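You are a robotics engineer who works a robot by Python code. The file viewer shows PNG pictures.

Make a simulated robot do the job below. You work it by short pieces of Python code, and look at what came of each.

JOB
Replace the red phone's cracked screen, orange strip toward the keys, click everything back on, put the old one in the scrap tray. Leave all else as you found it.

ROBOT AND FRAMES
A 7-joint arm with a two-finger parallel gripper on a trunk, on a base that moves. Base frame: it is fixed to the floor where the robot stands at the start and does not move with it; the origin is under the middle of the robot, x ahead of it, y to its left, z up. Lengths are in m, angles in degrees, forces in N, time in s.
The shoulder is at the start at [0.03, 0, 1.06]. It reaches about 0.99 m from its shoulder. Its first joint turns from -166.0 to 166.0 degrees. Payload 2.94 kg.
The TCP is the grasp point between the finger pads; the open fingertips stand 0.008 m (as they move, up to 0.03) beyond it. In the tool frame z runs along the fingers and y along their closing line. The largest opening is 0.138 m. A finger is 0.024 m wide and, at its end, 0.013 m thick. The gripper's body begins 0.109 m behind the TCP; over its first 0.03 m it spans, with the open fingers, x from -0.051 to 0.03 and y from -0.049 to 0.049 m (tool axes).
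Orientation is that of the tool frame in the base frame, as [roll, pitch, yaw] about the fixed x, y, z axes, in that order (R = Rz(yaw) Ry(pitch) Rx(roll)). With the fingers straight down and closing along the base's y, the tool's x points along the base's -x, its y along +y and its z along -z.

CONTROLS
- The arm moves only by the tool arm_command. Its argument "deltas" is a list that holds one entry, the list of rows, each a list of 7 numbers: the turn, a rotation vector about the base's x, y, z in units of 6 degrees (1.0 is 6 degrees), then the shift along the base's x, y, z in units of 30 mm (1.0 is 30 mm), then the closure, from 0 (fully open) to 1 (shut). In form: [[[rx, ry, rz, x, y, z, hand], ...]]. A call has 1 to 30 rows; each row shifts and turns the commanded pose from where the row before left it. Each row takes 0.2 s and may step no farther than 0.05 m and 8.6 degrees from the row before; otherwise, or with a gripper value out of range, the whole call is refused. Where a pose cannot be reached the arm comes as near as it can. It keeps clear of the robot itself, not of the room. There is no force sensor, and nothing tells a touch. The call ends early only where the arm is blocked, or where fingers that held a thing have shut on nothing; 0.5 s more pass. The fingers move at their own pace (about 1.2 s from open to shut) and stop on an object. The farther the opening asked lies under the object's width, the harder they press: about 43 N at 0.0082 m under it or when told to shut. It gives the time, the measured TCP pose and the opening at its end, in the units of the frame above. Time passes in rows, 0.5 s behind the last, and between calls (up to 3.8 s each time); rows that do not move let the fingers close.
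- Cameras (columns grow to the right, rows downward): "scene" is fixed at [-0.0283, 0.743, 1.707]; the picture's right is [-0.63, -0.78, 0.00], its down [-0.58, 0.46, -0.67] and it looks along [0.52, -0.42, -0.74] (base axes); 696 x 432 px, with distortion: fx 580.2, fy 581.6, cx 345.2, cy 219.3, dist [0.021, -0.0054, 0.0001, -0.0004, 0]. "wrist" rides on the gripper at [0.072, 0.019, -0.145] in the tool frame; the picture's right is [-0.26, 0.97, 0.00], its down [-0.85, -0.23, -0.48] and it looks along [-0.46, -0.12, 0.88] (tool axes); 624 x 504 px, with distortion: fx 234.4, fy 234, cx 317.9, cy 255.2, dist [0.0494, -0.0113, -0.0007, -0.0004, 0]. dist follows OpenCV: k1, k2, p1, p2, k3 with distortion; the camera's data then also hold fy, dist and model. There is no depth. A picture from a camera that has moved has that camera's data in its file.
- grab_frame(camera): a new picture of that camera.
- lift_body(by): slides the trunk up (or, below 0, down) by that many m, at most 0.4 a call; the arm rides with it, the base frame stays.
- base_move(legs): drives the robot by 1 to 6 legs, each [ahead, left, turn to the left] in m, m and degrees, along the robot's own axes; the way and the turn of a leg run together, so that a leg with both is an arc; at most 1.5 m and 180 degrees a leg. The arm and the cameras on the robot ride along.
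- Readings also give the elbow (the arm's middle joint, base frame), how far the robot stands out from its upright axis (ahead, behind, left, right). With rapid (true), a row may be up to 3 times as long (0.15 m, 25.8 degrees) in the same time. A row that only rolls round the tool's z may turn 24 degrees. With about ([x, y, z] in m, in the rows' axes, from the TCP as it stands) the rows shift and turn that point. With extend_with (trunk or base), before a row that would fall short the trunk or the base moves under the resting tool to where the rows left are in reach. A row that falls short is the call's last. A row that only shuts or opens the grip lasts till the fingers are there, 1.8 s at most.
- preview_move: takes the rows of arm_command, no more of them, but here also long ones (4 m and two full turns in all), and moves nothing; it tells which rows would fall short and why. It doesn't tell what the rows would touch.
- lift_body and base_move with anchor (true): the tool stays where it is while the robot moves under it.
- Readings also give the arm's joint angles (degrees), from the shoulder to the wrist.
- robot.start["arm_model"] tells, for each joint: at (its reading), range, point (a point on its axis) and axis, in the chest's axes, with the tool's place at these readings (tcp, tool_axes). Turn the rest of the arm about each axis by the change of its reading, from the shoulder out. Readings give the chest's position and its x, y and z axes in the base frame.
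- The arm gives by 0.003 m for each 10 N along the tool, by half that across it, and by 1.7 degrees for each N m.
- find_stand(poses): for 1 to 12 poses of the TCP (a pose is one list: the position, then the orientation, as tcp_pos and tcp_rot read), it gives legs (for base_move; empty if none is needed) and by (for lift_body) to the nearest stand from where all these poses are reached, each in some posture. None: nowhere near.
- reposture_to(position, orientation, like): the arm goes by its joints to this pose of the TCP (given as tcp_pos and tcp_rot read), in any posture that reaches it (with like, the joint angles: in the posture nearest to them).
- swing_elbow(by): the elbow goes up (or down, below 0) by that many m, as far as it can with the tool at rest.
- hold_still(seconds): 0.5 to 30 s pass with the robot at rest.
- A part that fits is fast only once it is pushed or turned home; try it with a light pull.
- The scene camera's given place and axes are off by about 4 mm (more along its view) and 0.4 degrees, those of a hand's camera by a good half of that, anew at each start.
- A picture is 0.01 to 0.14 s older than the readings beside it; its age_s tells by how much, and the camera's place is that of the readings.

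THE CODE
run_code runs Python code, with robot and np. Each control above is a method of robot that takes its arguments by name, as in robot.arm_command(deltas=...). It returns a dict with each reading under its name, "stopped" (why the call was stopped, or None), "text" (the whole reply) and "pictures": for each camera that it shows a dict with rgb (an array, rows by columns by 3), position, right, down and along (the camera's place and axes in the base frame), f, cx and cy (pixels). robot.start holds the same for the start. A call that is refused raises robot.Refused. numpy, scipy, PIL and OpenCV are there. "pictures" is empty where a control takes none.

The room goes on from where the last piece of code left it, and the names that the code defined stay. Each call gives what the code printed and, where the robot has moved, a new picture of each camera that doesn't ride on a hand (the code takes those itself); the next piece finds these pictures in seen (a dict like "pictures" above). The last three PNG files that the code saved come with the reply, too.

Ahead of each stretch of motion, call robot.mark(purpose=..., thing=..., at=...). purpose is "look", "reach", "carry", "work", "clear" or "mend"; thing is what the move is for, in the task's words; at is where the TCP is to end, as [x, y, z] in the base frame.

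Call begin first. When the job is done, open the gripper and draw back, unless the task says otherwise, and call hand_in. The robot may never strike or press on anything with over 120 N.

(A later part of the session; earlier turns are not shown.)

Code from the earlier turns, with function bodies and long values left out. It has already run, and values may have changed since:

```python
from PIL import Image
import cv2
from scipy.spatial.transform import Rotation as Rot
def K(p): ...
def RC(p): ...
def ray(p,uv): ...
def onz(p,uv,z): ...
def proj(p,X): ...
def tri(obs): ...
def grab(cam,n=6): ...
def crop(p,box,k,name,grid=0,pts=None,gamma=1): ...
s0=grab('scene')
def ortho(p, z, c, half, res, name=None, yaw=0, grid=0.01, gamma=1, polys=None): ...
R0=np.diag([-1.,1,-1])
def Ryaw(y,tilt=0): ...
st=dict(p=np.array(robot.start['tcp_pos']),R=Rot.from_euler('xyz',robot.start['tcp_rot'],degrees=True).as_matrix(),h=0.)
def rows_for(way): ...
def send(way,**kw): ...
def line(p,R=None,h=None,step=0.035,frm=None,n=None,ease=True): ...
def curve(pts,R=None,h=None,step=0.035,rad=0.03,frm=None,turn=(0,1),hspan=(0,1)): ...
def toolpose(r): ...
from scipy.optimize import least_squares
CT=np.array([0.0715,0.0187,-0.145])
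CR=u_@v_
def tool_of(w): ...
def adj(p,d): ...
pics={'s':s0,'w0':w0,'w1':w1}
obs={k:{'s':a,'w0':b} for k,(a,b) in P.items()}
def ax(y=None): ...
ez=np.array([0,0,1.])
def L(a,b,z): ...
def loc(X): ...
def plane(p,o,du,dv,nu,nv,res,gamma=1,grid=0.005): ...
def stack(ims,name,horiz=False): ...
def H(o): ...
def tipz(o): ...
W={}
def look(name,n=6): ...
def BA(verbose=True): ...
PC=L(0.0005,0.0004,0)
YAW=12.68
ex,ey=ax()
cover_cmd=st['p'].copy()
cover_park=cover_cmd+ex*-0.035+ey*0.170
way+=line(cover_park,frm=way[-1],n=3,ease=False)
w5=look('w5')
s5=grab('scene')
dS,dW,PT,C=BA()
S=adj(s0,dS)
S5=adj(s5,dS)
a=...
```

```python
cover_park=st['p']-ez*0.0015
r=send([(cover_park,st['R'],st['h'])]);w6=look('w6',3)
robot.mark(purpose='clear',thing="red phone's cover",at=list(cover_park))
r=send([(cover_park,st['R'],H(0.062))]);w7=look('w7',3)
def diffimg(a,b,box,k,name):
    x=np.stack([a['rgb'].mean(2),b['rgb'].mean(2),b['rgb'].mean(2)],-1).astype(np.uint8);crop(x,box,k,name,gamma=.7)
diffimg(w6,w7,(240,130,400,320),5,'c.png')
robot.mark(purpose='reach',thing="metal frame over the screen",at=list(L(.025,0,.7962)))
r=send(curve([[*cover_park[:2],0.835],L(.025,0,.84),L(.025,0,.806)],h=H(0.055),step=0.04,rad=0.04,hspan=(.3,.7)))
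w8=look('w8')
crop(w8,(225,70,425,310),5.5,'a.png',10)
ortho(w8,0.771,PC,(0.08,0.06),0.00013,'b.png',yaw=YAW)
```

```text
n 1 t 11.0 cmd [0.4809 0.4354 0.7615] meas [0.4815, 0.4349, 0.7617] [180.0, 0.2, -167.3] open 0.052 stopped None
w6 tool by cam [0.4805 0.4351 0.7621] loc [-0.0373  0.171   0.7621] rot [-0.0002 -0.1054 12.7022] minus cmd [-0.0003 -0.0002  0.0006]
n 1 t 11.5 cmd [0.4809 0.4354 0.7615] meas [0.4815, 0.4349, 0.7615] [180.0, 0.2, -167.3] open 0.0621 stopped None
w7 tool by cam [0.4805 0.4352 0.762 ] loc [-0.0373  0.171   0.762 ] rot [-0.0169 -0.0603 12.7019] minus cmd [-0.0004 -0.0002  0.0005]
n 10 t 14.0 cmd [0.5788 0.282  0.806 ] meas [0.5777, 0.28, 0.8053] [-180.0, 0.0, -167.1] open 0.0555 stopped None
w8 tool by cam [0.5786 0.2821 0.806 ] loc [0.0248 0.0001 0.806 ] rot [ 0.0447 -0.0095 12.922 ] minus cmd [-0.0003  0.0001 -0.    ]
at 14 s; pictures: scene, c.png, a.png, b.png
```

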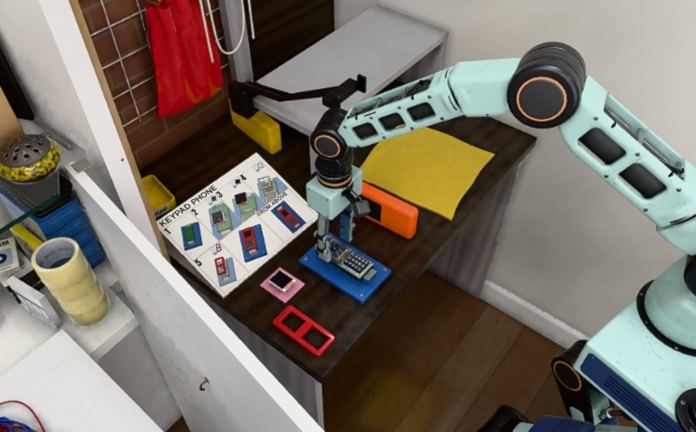

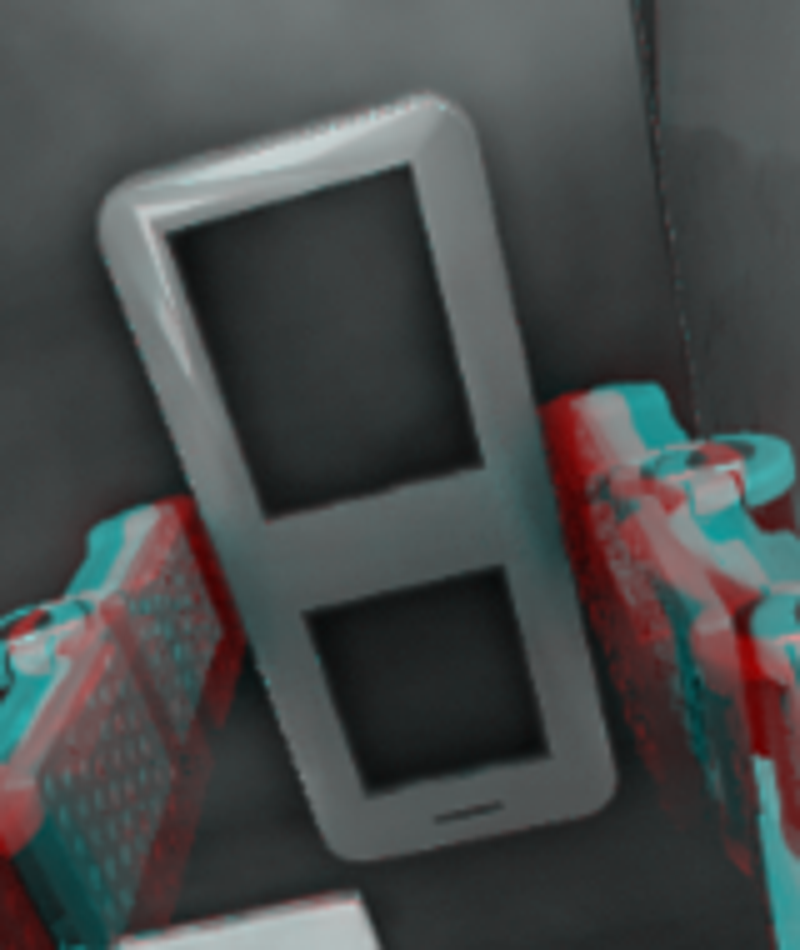

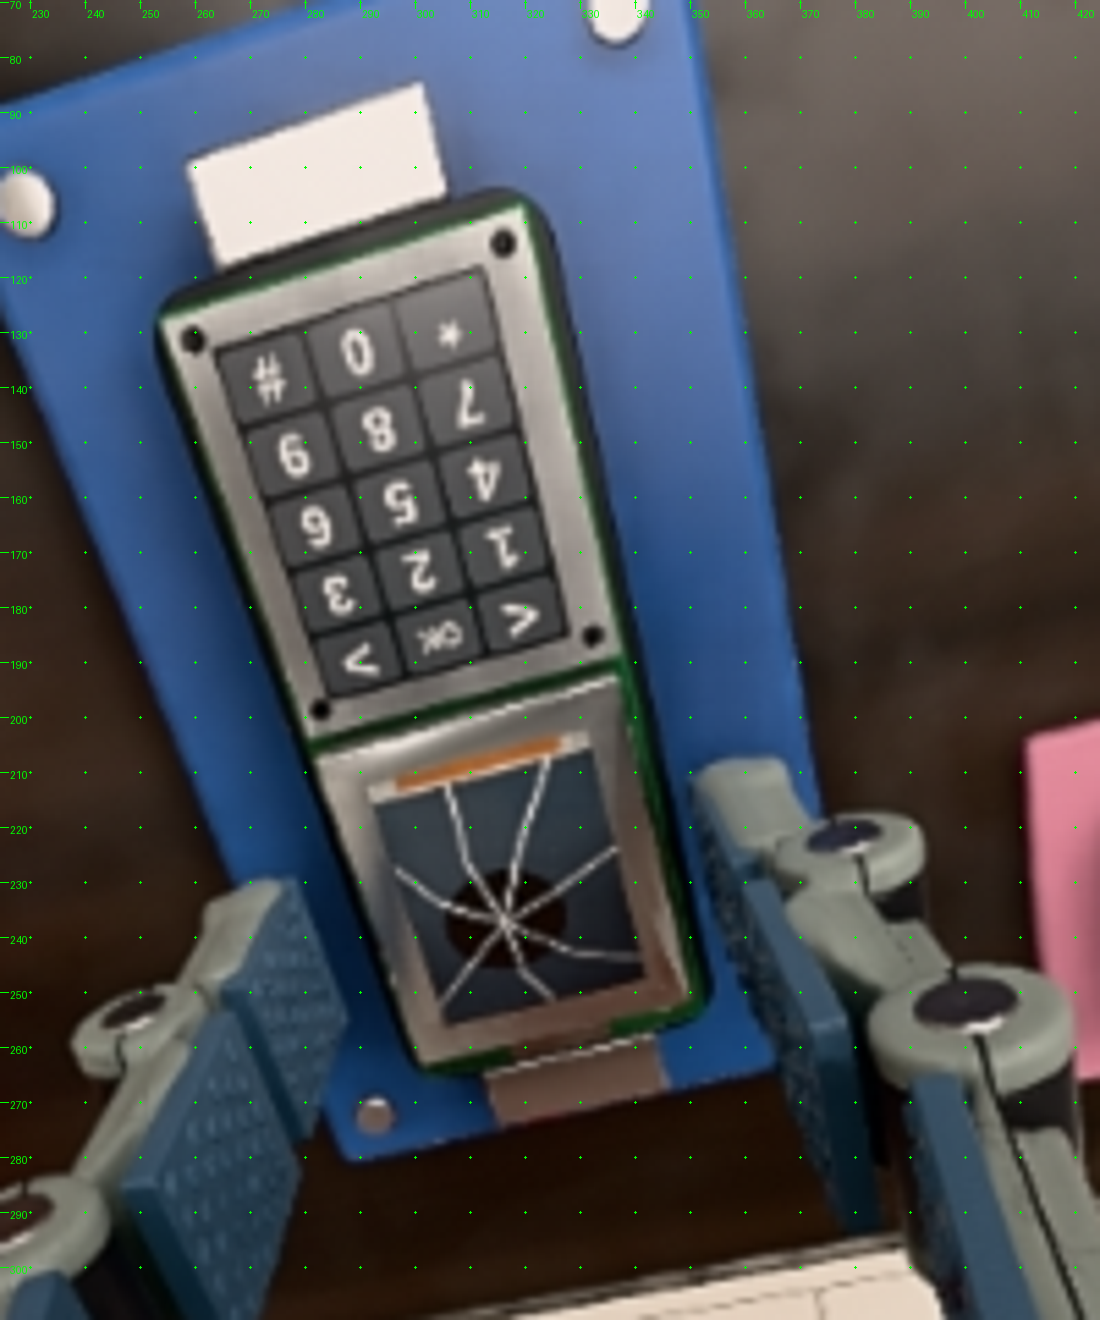

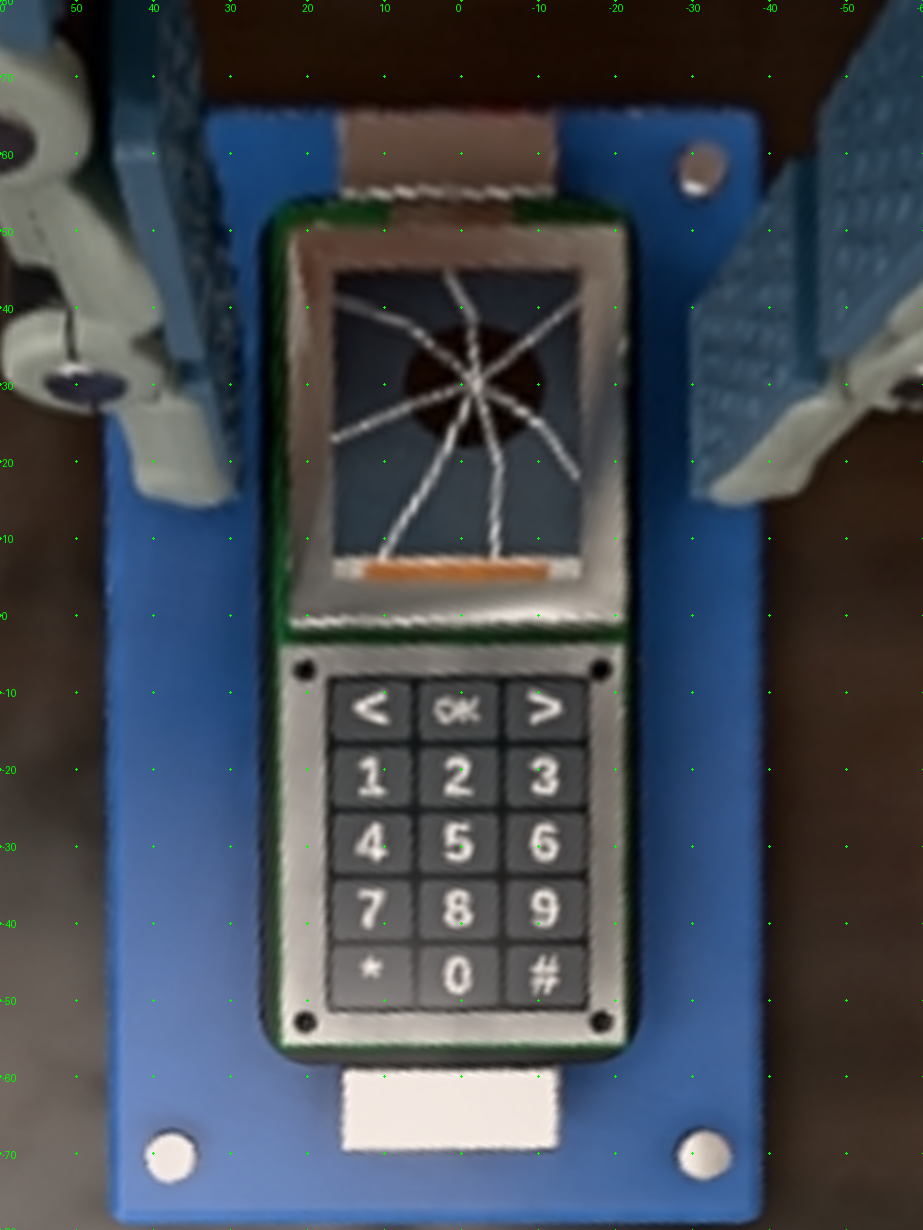

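```python
def samp(p,X,g=None):
    uv=proj(p,X);from scipy.ndimage import map_coordinates
    return map_coordinates(g,[uv[:,1],uv[:,0]],order=1,mode='nearest')
def gray(p,s): return cv2.GaussianBlur(p['rgb'].astype(np.float32).mean(2),(0,0),s)
def patch(a0,a1,b0,b1,z,d=0.0006):
    A,B=np.meshgrid(np.arange(a0,a1,d),np.arange(b0,b1,d));return PC+A.reshape(-1,1)*ex+B.reshape(-1,1)*ey+ez*z
def cam_from_tool(w,p,R):
    q=dict(w);q['position']=p+R@CT;q['right'],q['down'],q['along']=(R@CR).T;return adj(q,dW)
PK=[patch(-.050,-.0095,-.015,.016,.7744)]
PS=[patch(-.081,-.068,.034,.047,.7424),patch(-.081,-.068,-.046,-.033,.7424),patch(-.074,-.063,-.018,.019,.7608)]
PE=[patch(-.09,-.079,-.045,.045,.7395,.001),patch(-.08,-.01,.045,.055,.7395,.001),patch(-.08,-.01,-.055,-.045,.7395,.001)]
def nz(v): return (v-v.mean())/v.std()
def locate(name,ref,patches,rsig=0.001):
    w=W[name]['w'];p0,R0_=tool_of(w);x=np.zeros(6)
    for s_ in (2.5,0.9):
        g=gray(w,s_);gr=gray(ref,s_);T=[nz(samp(ref,X,gr)) for X in patches]
        def f(x):
            c=cam_from_tool(w,p0+x[:3],Rot.from_rotvec(x[3:]).as_matrix()@R0_)
            return np.concatenate([(nz(samp(c,X,g))-t) for X,t in zip(patches,T)]+[x[3:]/rsig,x[:3]/0.002])
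        def J(x):
            return np.array([(f(x+e)-f(x-e))/2e-4 for e in np.eye(6)*1e-4]).T
        sol=least_squares(f,x,J,x_scale=0.001);x=sol.x
    p,R=p0+x[:3],Rot.from_rotvec(x[3:]).as_matrix()@R0_
    W[name].update(p=p,R=R,c=cam_from_tool(w,p,R))
    print(name,'TRUE tool loc',np.round(loc(p)*1000,2),'rot',np.round(Rot.from_matrix(R@R0.T).as_euler('xyz',degrees=True),2),'cmd loc',np.round(loc(W[name]['cmd'])*1000,2),'rms %.3f'%np.sqrt(np.mean(sol.fun**2)))
    return W[name]['c']
c3=locate('w3',C['w3'],PK+PS+PE)
c2=locate('w2',C['w3'],PK+PS+PE)
c4=locate('w4',C['w3'],PS+PE)
c8=locate('w8',C['w3'],PK+PS+PE)
c8=locate('w8',C['w3'],PK+PS)
for k,a,b in [('wNL',(140.5,343),(331,202)),('wNR',(105.3,350.8),(291.3,212.5)),('wFR',(135.8,381.3),(305.6,256.2)),('wFL',(168.8,374.3),(341.8,247.5)),('frNR',(93.8,347.5),(281,206.8)),('frFR',(134,386.5),(301,263.7)),('frNL',(143.5,337.3),(337,192)),('kpFL',(148,329.3),(337,188.5)),('kpNL',(102,275.8),(319.8,106.3)),('hole',(139.8,329.2),(332.2,185.1))]:
    X,e=tri([(C['w5'],a),(c8,b)]);print(k,loc(X),e)
stack([plane(C['w5'],L(.065,.022,.780),-ex,-ez,1300,420,.00006,.7,0.002),plane(C['w5'],L(-.001,.04,.780),-ey,-ez,1300,420,.00006,.7,.002)],'a.png')
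ortho(c8,0.771,L(.025,0,0),(0.04,0.04),0.00008,'b.png',yaw=YAW,grid=.005)
```

```text
w3 TRUE tool loc [ -1.07   0.6  795.28] rot [-0.05  0.16 12.7 ] cmd loc [ -1.9    1.12 794.5 ] rms 0.008
w2 TRUE tool loc [  1.02  -1.59 798.19] rot [-0.05  0.18 12.65] cmd loc [ -0.61  -0.89 798.  ] rms 0.097
w4 TRUE tool loc [ -1.16   1.51 812.11] rot [-0.07  0.12 12.7 ] cmd loc [ -1.9    1.12 812.5 ] rms 0.072
w8 TRUE tool loc [ 24.56  -0.42 805.53] rot [ 0.15 -0.02 12.78] cmd loc [ 25.  -0. 806.] rms 0.211
w8 TRUE tool loc [ 24.56  -0.42 805.44] rot [ 0.11 -0.03 12.78] cmd loc [ 25.  -0. 806.] rms 0.228
wNL [0.0042 0.016  0.771 ] [array([0.2, 0.2]), array([-0.2, -0.2])]
wNR [ 0.0045 -0.0157  0.7705] [array([0., 0.]), array([-0., -0.])]
wFR [ 0.0447 -0.0159  0.7709] [array([-0.1, -0.1]), array([0.1, 0.1])]
wFL [0.0446 0.0159 0.7708] [array([-0., -0.]), array([0., 0.])]
frNR [-0.0014 -0.0219  0.7703] [array([-0.3, -0.3]), array([0.3, 0.3])]
frFR [ 0.0508 -0.0219  0.7707] [array([-0. , -0.1]), array([0. , 0.1])]
frNL [-0.0015  0.0223  0.7714] [array([-0.3, -0.3]), array([0.2, 0.3])]
kpFL [-0.0029  0.0228  0.765 ] [array([0.1, 0.1]), array([-0.1, -0.1])]
kpNL [-0.0563  0.0235  0.7656] [array([-0.3, -0.2]), array([0.2, 0.3])]
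hole [-0.0067  0.0199  0.7675] [array([-0.1, -0. ]), array([0. , 0.1])]
at 14 s; pictures: a.png, b.png
```

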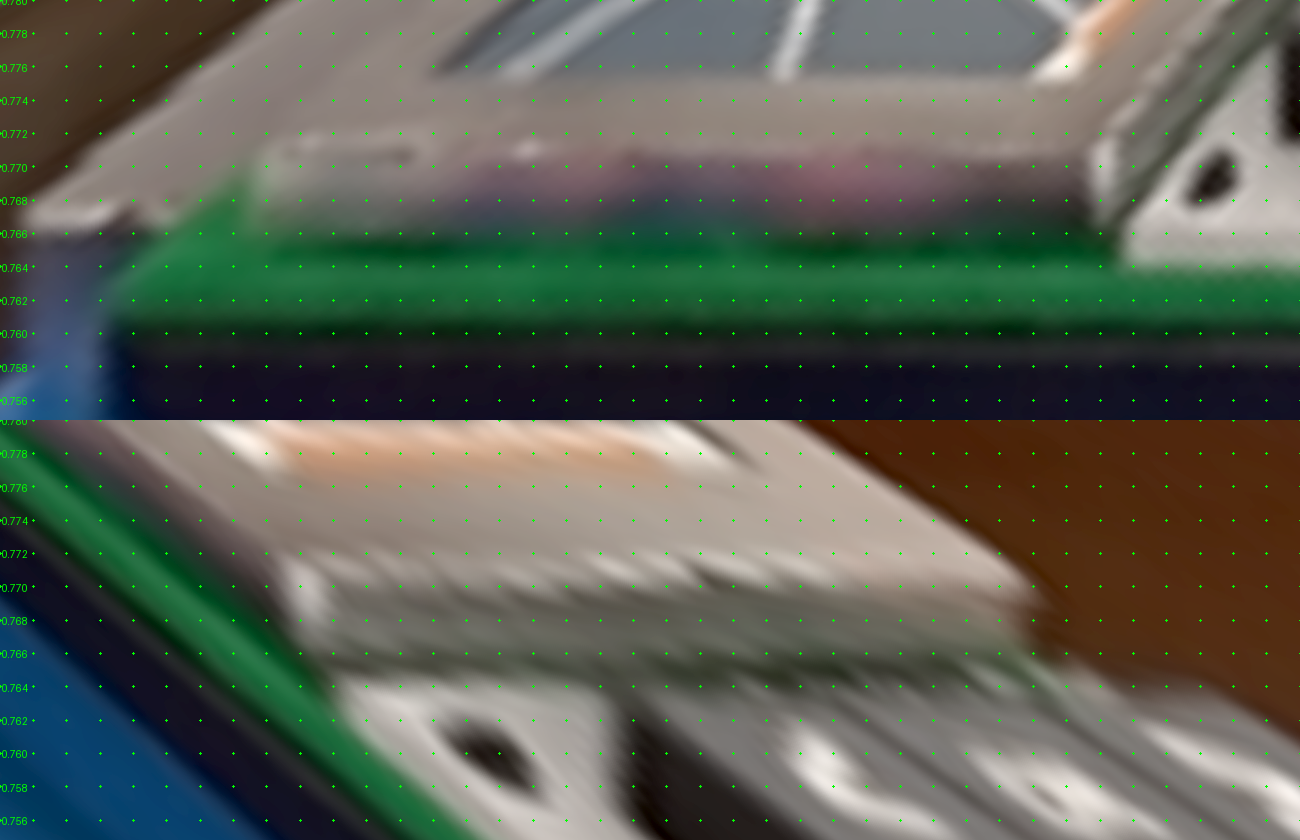

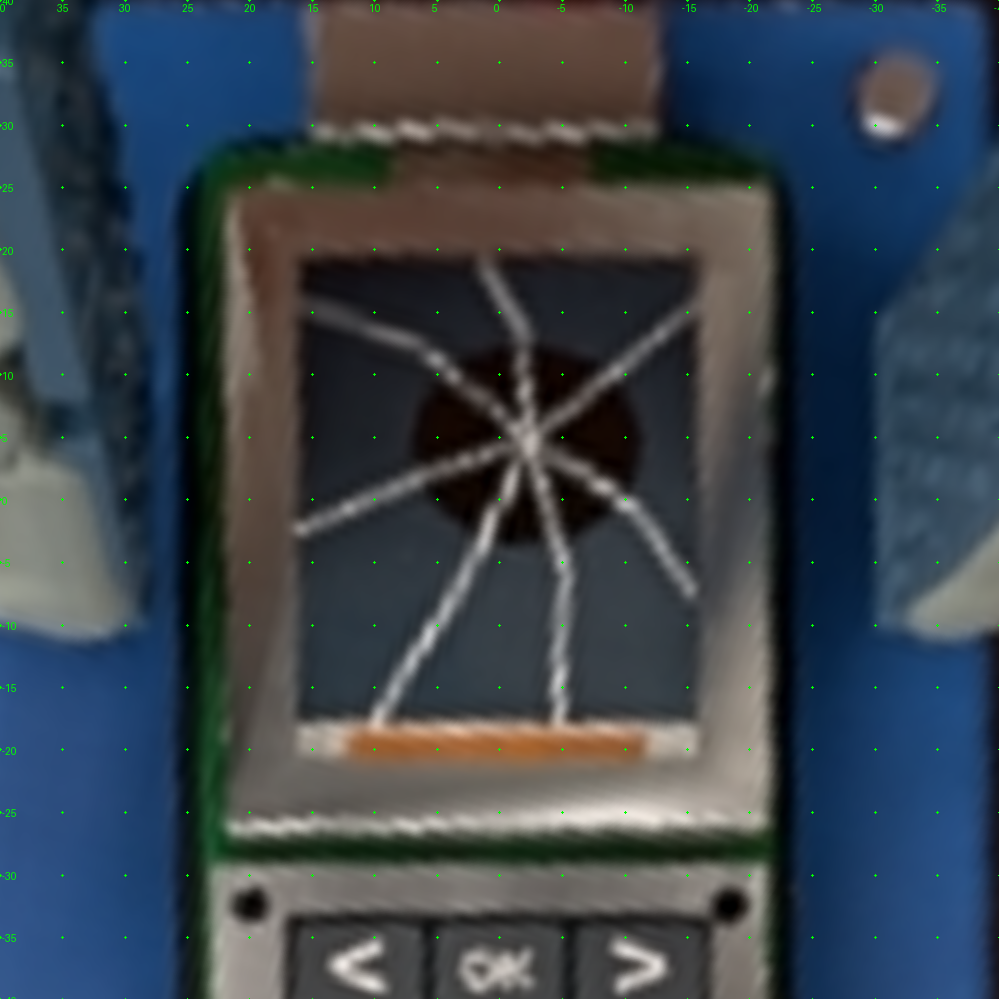

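```python
frame_cmd=L(.025,.0003,.7962)
r=send(line(frame_cmd,h=H(0.051),n=3))
look('w9',3);c9=locate('w9',c8,PK+PS)
```

```text
n 3 t 15.1 cmd [0.5788 0.2823 0.7962] meas [0.5791, 0.2817, 0.7954] [-179.9, 0.1, -167.6] open 0.0496 stopped None
w9 tool by cam [0.5779 0.2819 0.7952] loc [0.0241 0.0001 0.7952] rot [ 0.0407 -0.0219 12.4302] minus cmd [-0.0009 -0.0004 -0.001 ]
w9 TRUE tool loc [ 25.14  -0.21 795.56] rot [ 0.04 -0.03 12.43] cmd loc [ 25.    0.3 796.2] rms 0.089
at 15 s; pictures: scene
```

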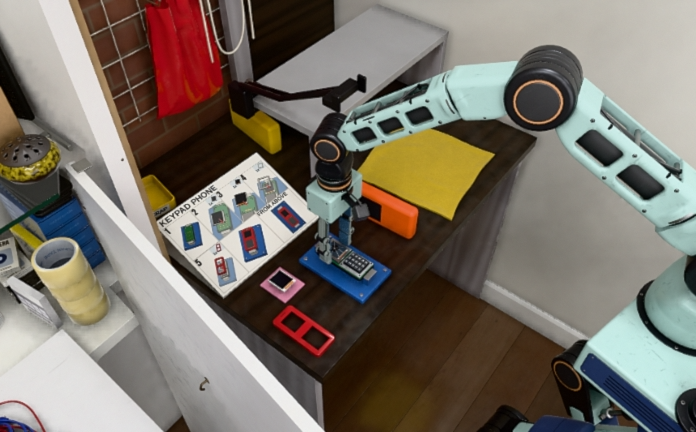

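```python
r=send([(st['p'],st['R'],H(0.0375))])
look('w10');c10=locate('w10',c8,PK+PS)
crop(c10,(255,170,395,300),7,'a.png',10)
if 0.041<r['opening']<0.0455:
    robot.mark(purpose='work',thing="metal frame over the screen",at=list(frame_cmd+ez*0.016))
    r=send(line(frame_cmd+ez*0.016,n=6,ease=False))
    look('w11');c11=locate('w11',c8,PK+PS)
    crop(c11,(255,170,395,300),7,'b.png',10)
    crop(grab('scene'),(295,210,400,310),9,'c.png')
```

```text
n 1 t 15.8 cmd [0.5788 0.2823 0.7962] meas [0.5781, 0.2806, 0.7959] [180.0, 0.1, -167.5] open 0.0435 stopped None
w10 tool by cam [0.5781 0.2823 0.7955] loc [0.0243 0.0004 0.7955] rot [-0.0473  0.0462 12.5939] minus cmd [-0.0007 -0.     -0.0007]
w10 TRUE tool loc [ 25.18   0.13 795.97] rot [-0.    0.01 12.51] cmd loc [ 25.    0.3 796.2] rms 0.099
n 6 t 17.4 cmd [0.5788 0.2823 0.8122] meas [0.5781, 0.2813, 0.8126] [-179.9, 0.1, -167.5] open 0.0435 stopped None
w11 tool by cam [0.5778 0.282  0.8128] loc [0.024  0.0002 0.8128] rot [-0.011  -0.0261 12.6043] minus cmd [-0.0009 -0.0003  0.0006]
w11 TRUE tool loc [ 24.8   -0.12 813.42] rot [ 0.03 -0.05 12.55] cmd loc [ 25.    0.3 812.2] rms 0.105
at 17 s; pictures: scene, a.png, b.png, c.png
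```

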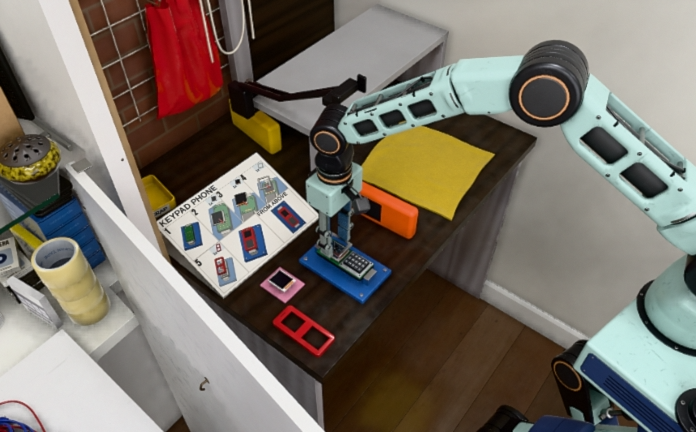

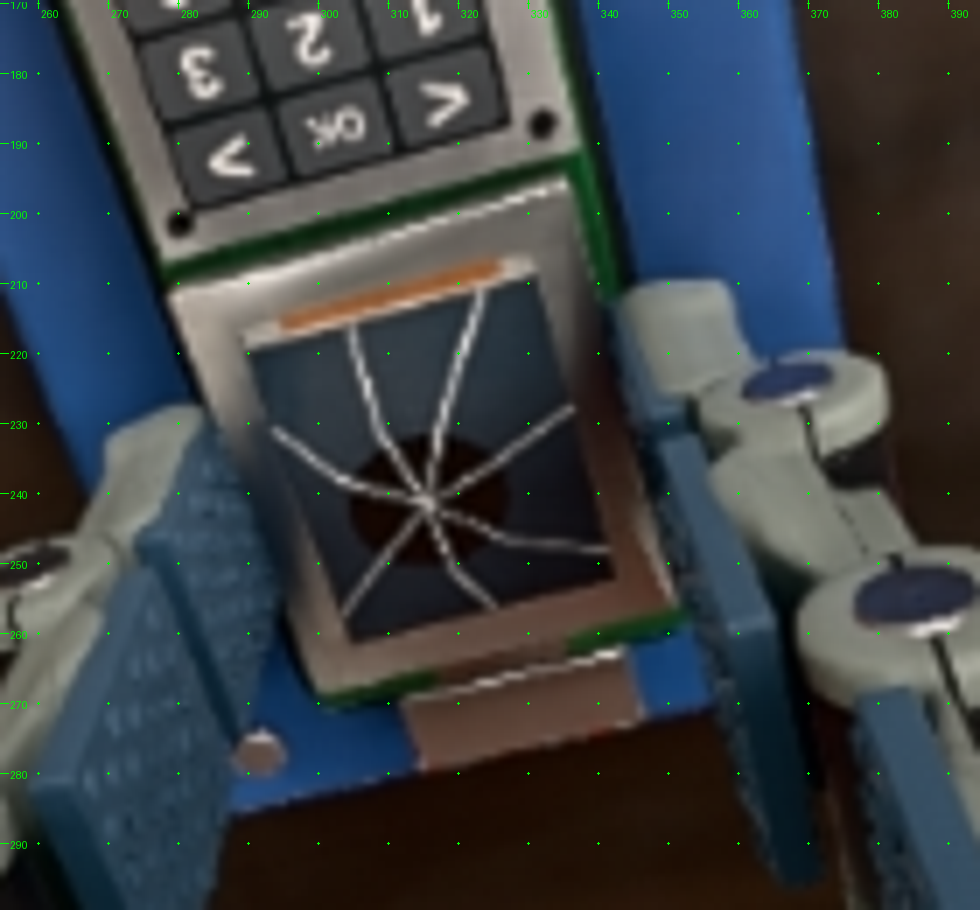

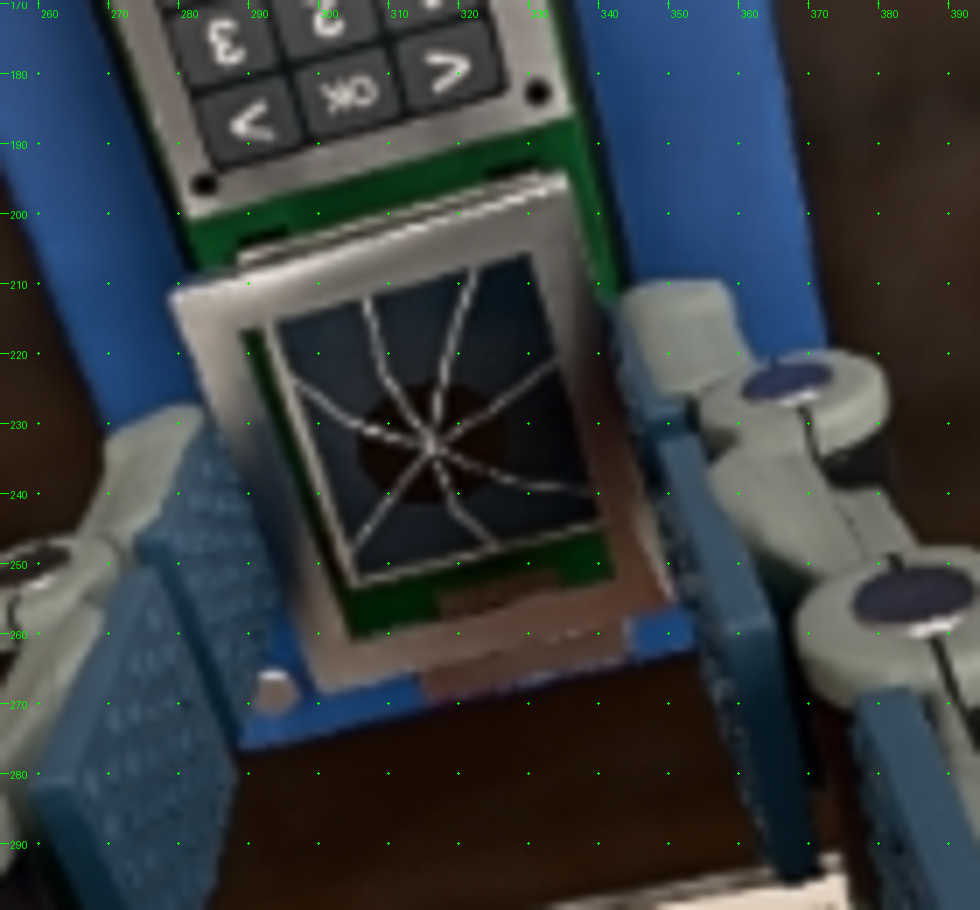

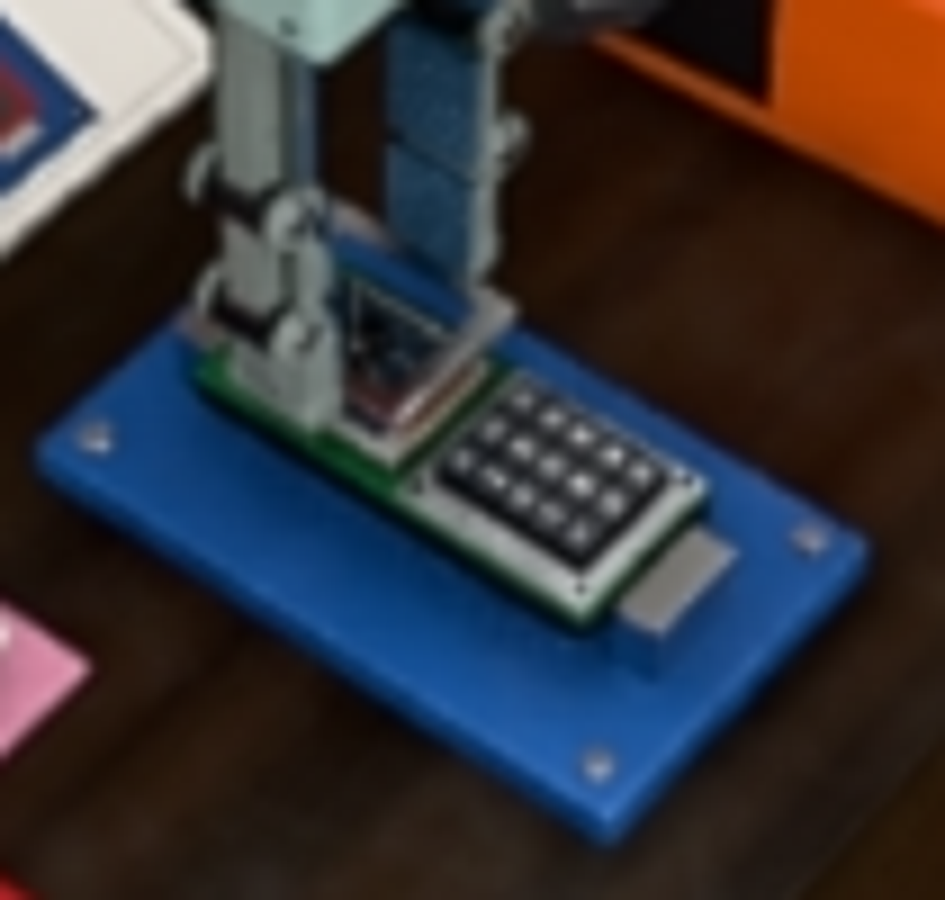

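```python
frame_park=L(-.025,.097,.7598)
robot.mark(purpose='carry',thing="metal frame over the screen",at=list(frame_park))
way=curve([frame_cmd+ez*0.036,[*frame_park[:2],0.828],frame_park+ez*0.007],step=0.035,rad=0.03)
way+=line(frame_park,frm=way[-1],n=3,ease=False)
r=send(way)
w12=look('w12')
crop(w12,(90,150,400,380),4,'a.png',10)
diffimg(c11,w12,(255,170,395,300),6,'b.png')
s12=grab('scene');crop(s12,(255,215,400,375),7,'c.png',10)
```

```text
n 10 t 19.7 cmd [0.5088 0.3657 0.7598] meas [0.5084, 0.3655, 0.7599] [-179.9, 0.1, -167.5] open 0.0435 stopped None
w12 tool by cam [0.5086 0.3658 0.7613] loc [-0.0251  0.0971  0.7613] rot [-0.144  -0.0384 12.4885] minus cmd [-0.0001  0.0001  0.0015]
at 20 s; pictures: scene, a.png, b.png, c.png
```

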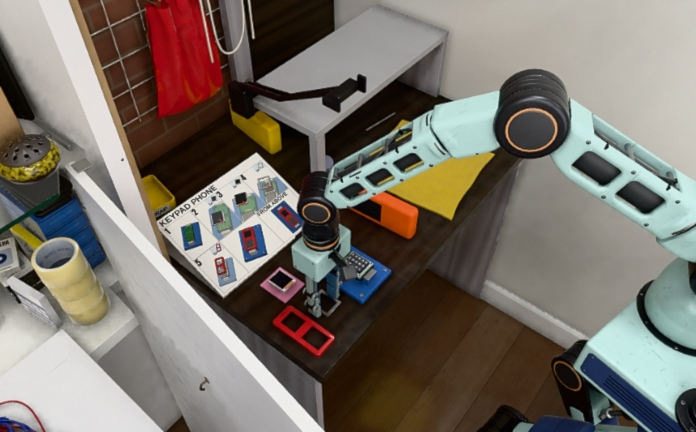

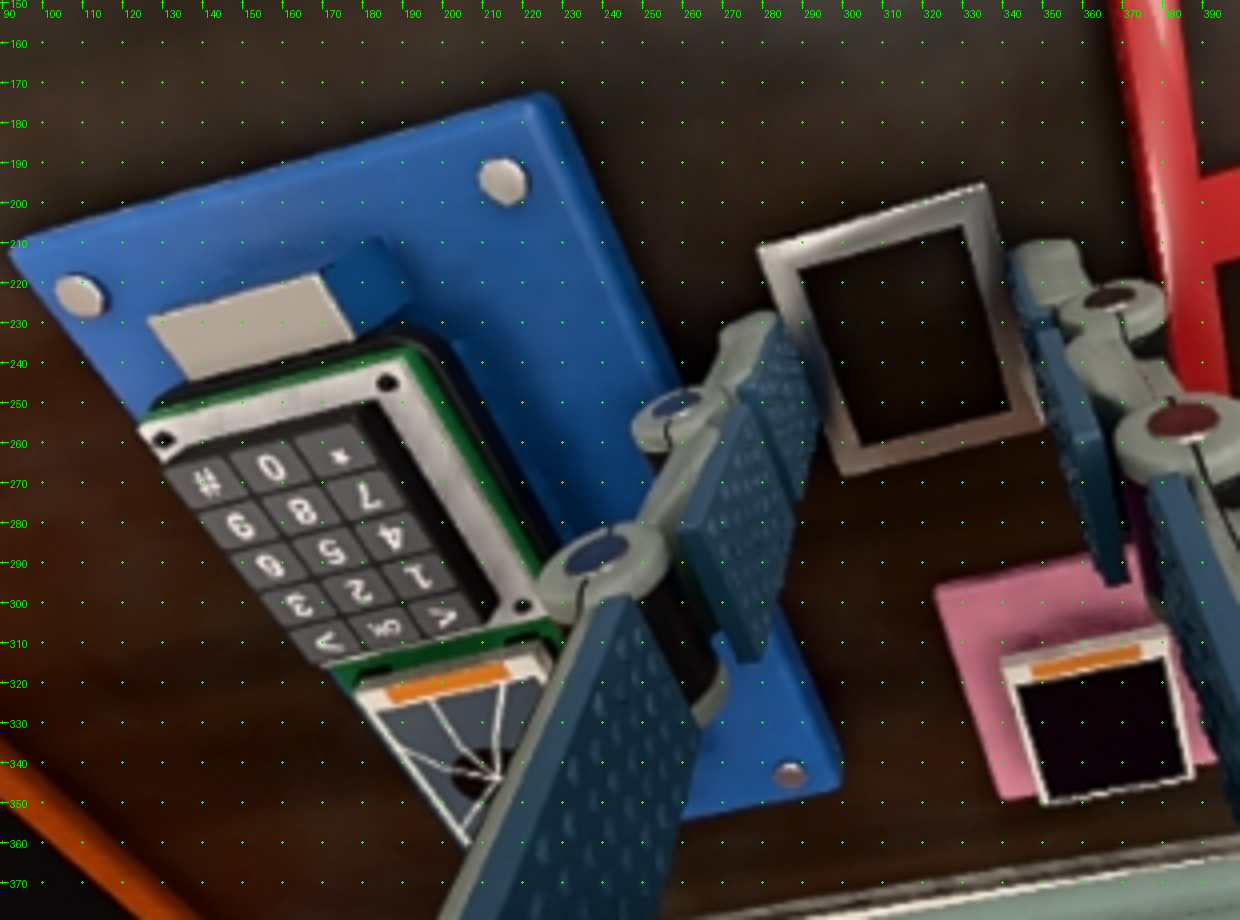

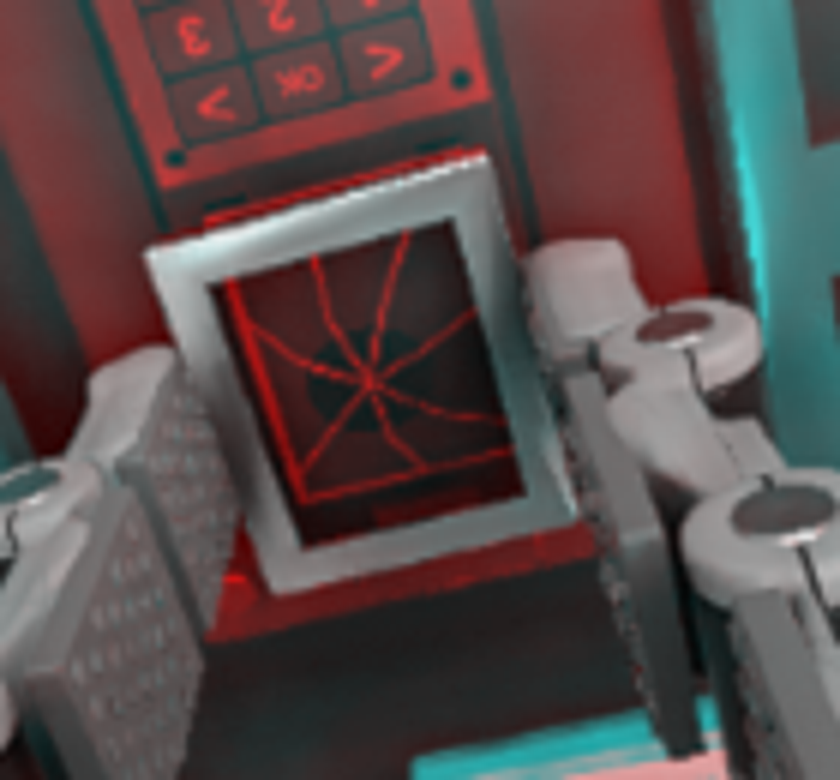

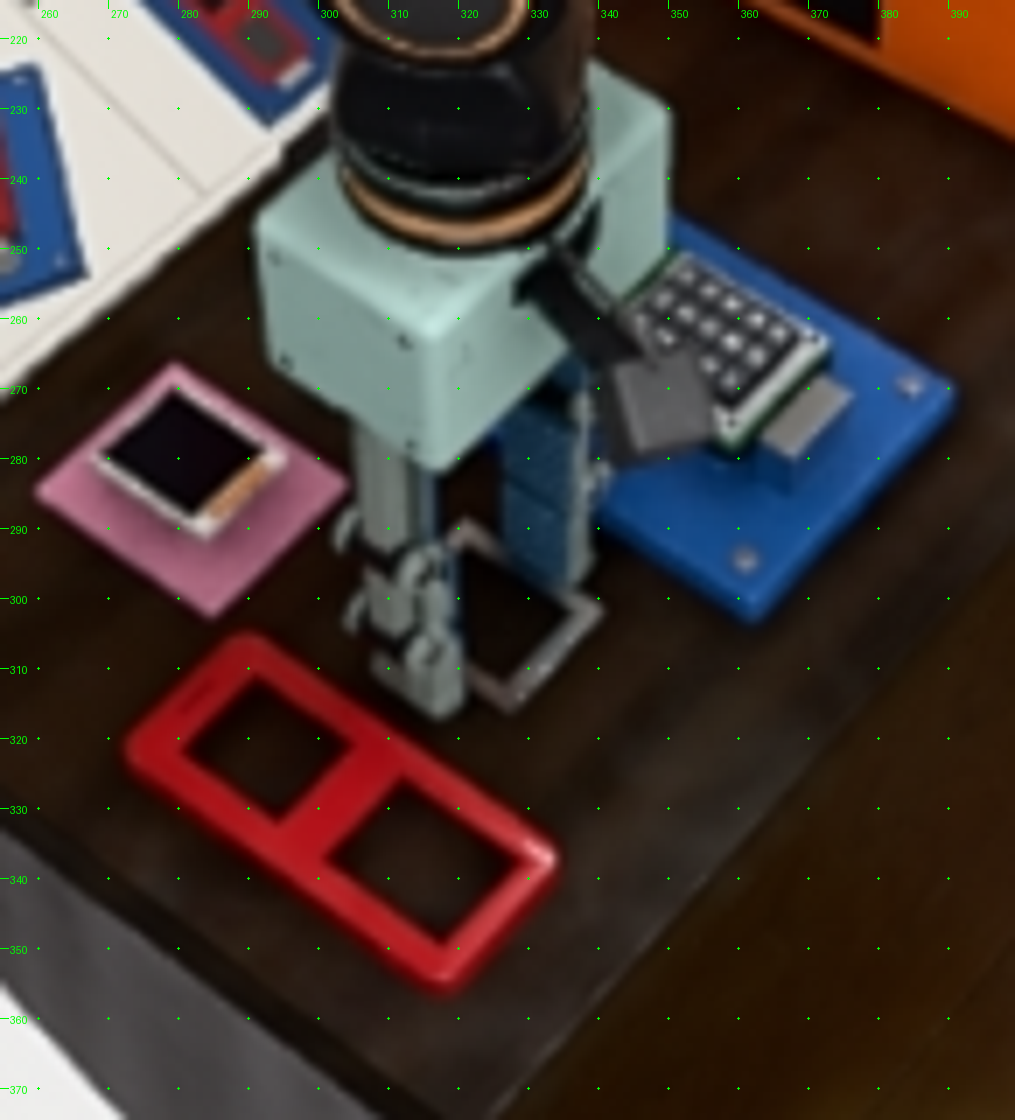

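```python
c12=locate('w12',c8,PK+PS)
robot.mark(purpose='clear',thing="metal frame over the screen",at=list(frame_park))
r=send([(frame_park,st['R'],H(0.053))]);w13=look('w13',4);c13=locate('w13',c12,PK+PS)
diffimg(w12,w13,(255,170,395,300),6,'c.png')
robot.mark(purpose='reach',thing="cracked screen",at=list(L(.0245,0,.7962)))
r=send(curve([[*frame_park[:2],0.828],L(.0245,0,.832),L(.0245,0.0002,.806)],h=H(0.047),step=0.035,rad=0.03,hspan=(.35,.7)))
look('w14');c14=locate('w14',c8,PK+PS)
ortho(c14,0.7697,L(.025,0,0),(0.04,0.04),0.00008,'b.png',yaw=YAW,grid=.005)
ortho(c13,0.7477,L(.072,0.116,0),(0.04,0.04),0.00008,'a.png',yaw=YAW,grid=.005)
```

```text
w12 TRUE tool loc [-24.5   97.51 760.18] rot [-0.09 -0.12 12.49] cmd loc [-25.   97.  759.8] rms 0.385
n 1 t 20.3 cmd [0.5088 0.3657 0.7598] meas [0.5083, 0.3656, 0.7598] [-179.9, 0.1, -167.5] open 0.0525 stopped None
w13 tool by cam [0.5085 0.3659 0.7612] loc [-0.0252  0.0972  0.7612] rot [-0.1411 -0.043  12.4844] minus cmd [-0.0002  0.0002  0.0014]
w13 TRUE tool loc [-24.58  97.52 759.88] rot [-0.12 -0.07 12.46] cmd loc [-25.   97.  759.8] rms 0.089
n 8 t 22.3 cmd [0.5783 0.2821 0.806 ] meas [0.5793, 0.2828, 0.8053] [-179.7, -0.1, -167.4] open 0.0473 stopped None
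w14 tool by cam [0.5795 0.2829 0.8051] loc [0.0259 0.0007 0.8051] rot [-0.2674  0.1156 12.6937] minus cmd [ 0.0012  0.0008 -0.0009]
w14 TRUE tool loc [ 26.61   1.52 805.6 ] rot [-0.23  0.09 12.64] cmd loc [ 24.5   0.2 806. ] rms 0.112
at 22 s; pictures: scene, c.png, b.png, a.png
```

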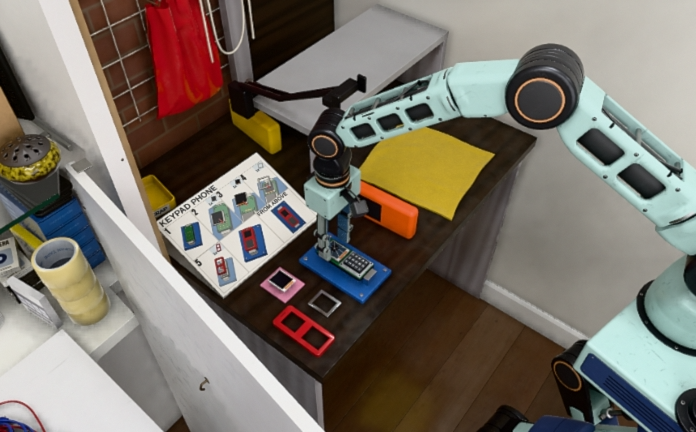

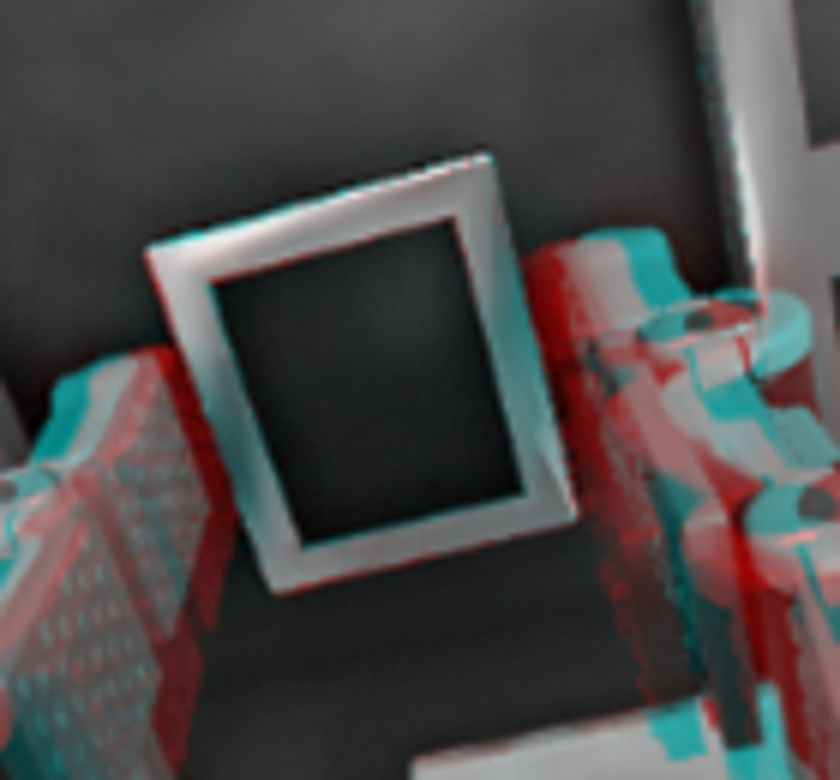

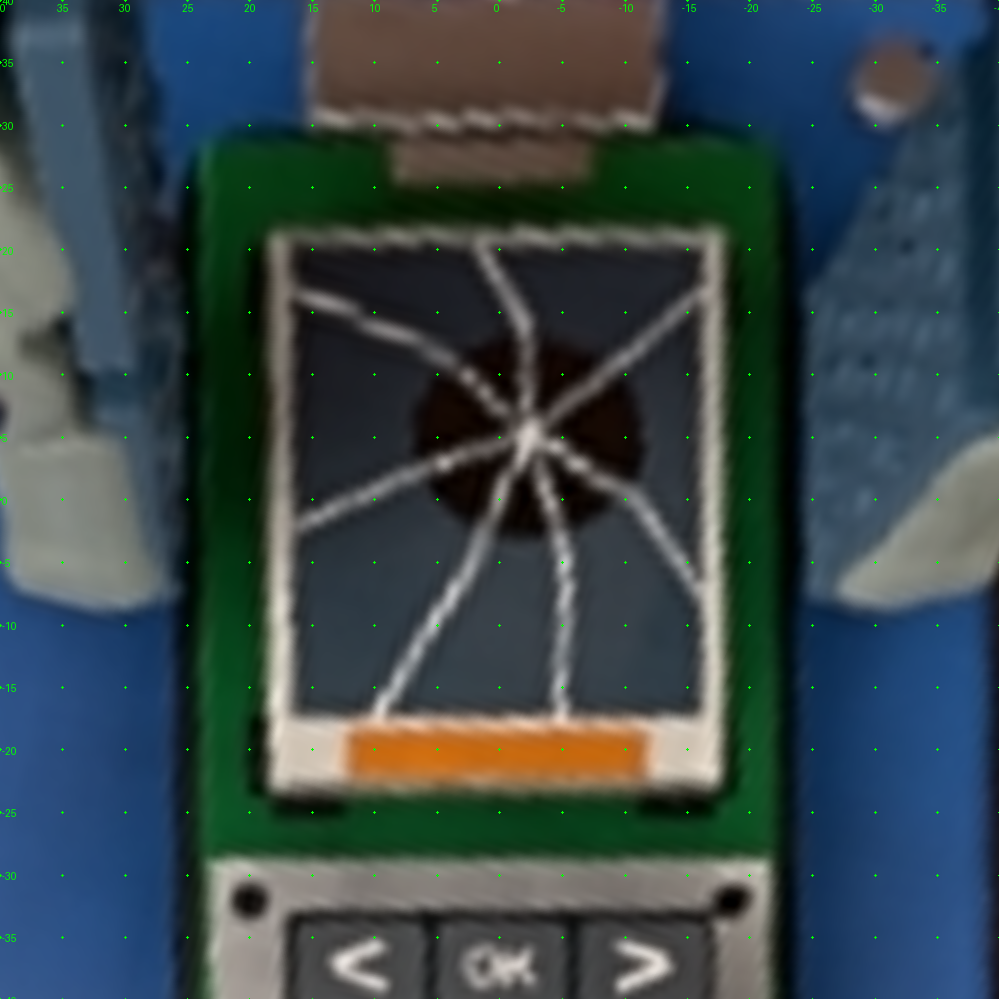

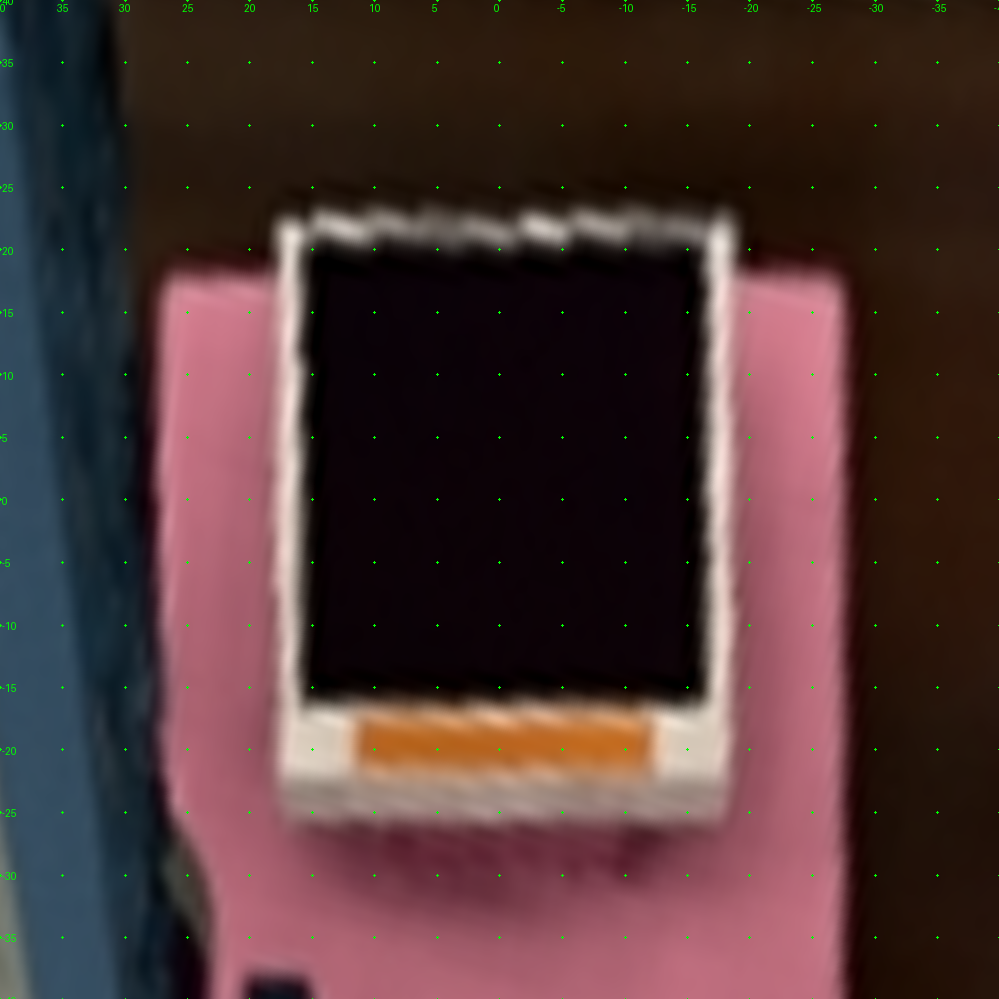

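```python
scr_cmd=L(.0230,-.0008,.7964)
r=send(line(scr_cmd,h=H(0.043),n=3))
look('w15',4);c15=locate('w15',c8,PK+PS)
```

```text
n 3 t 23.4 cmd [0.5771 0.2808 0.7964] meas [0.5787, 0.2812, 0.7956] [-179.9, 0.4, -167.4] open 0.0416 stopped None
w15 tool by cam [0.5772 0.2807 0.7966] loc [ 0.0231 -0.0009  0.7966] rot [ 0.0862 -0.3714 12.5636] minus cmd [ 0.0002 -0.0001  0.0002]
w15 TRUE tool loc [ 24.2   -0.65 796.27] rot [ 0.09 -0.38 12.57] cmd loc [ 23.   -0.8 796.4] rms 0.090
at 23 s; pictures: scene
```

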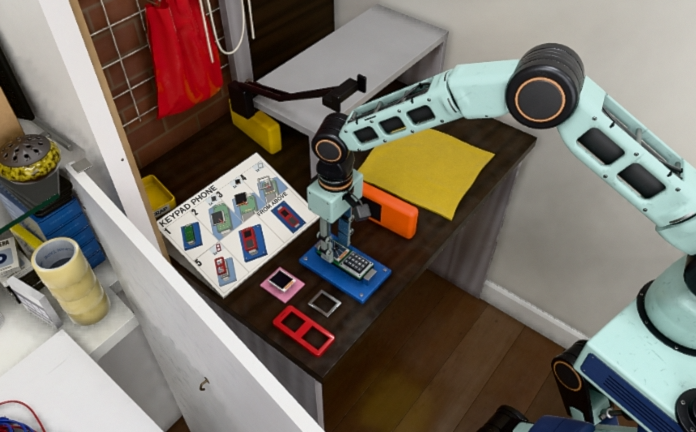

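```python
scr_cmd=scr_cmd+ey*0.0007
r=send([(scr_cmd,st['R'],H(0.031))]+[(scr_cmd,st['R'],H(0.031))]*2)
look('w16');c16=locate('w16',c8,PK+PS)
crop(c16,(255,170,395,300),7,'a.png',10)
if 0.033<r['opening']<0.0375:
    robot.mark(purpose='work',thing="cracked screen",at=list(scr_cmd+ez*0.018))
    r=send(line(scr_cmd+ez*0.018,n=6,ease=False))
    look('w17');c17=locate('w17',c8,PK+PS)
    crop(c17,(255,170,395,300),7,'b.png',10)
    crop(grab('scene'),(295,210,400,310),9,'c.png')
```

```text
n 3 t 24.4 cmd [0.5769 0.2815 0.7964] meas [0.5777, 0.281, 0.7955] [-179.9, 0.1, -167.4] open 0.0359 stopped None
w16 tool by cam [0.5771 0.2825 0.7956] loc [0.0234 0.0009 0.7956] rot [ 0.0095 -0.1249 12.5875] minus cmd [ 0.0002  0.001  -0.0008]
w16 TRUE tool loc [ 23.74   0.03 796.62] rot [ 0.04 -0.13 12.6 ] cmd loc [ 23.   -0.1 796.4] rms 0.091
n 6 t 25.9 cmd [0.5769 0.2815 0.8144] meas [0.5775, 0.2811, 0.8139] [-179.9, 0.1, -167.4] open 0.0359 stopped None
w17 tool by cam [0.5767 0.282  0.8138] loc [0.0229 0.0005 0.8138] rot [-0.1058  0.0156 12.5713] minus cmd [-0.0002  0.0006 -0.0006]
w17 TRUE tool loc [ 23.39   0.11 814.03] rot [-0.05 -0.01 12.56] cmd loc [ 23.   -0.1 814.4] rms 0.098
at 26 s; pictures: scene, a.png, b.png, c.png
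```

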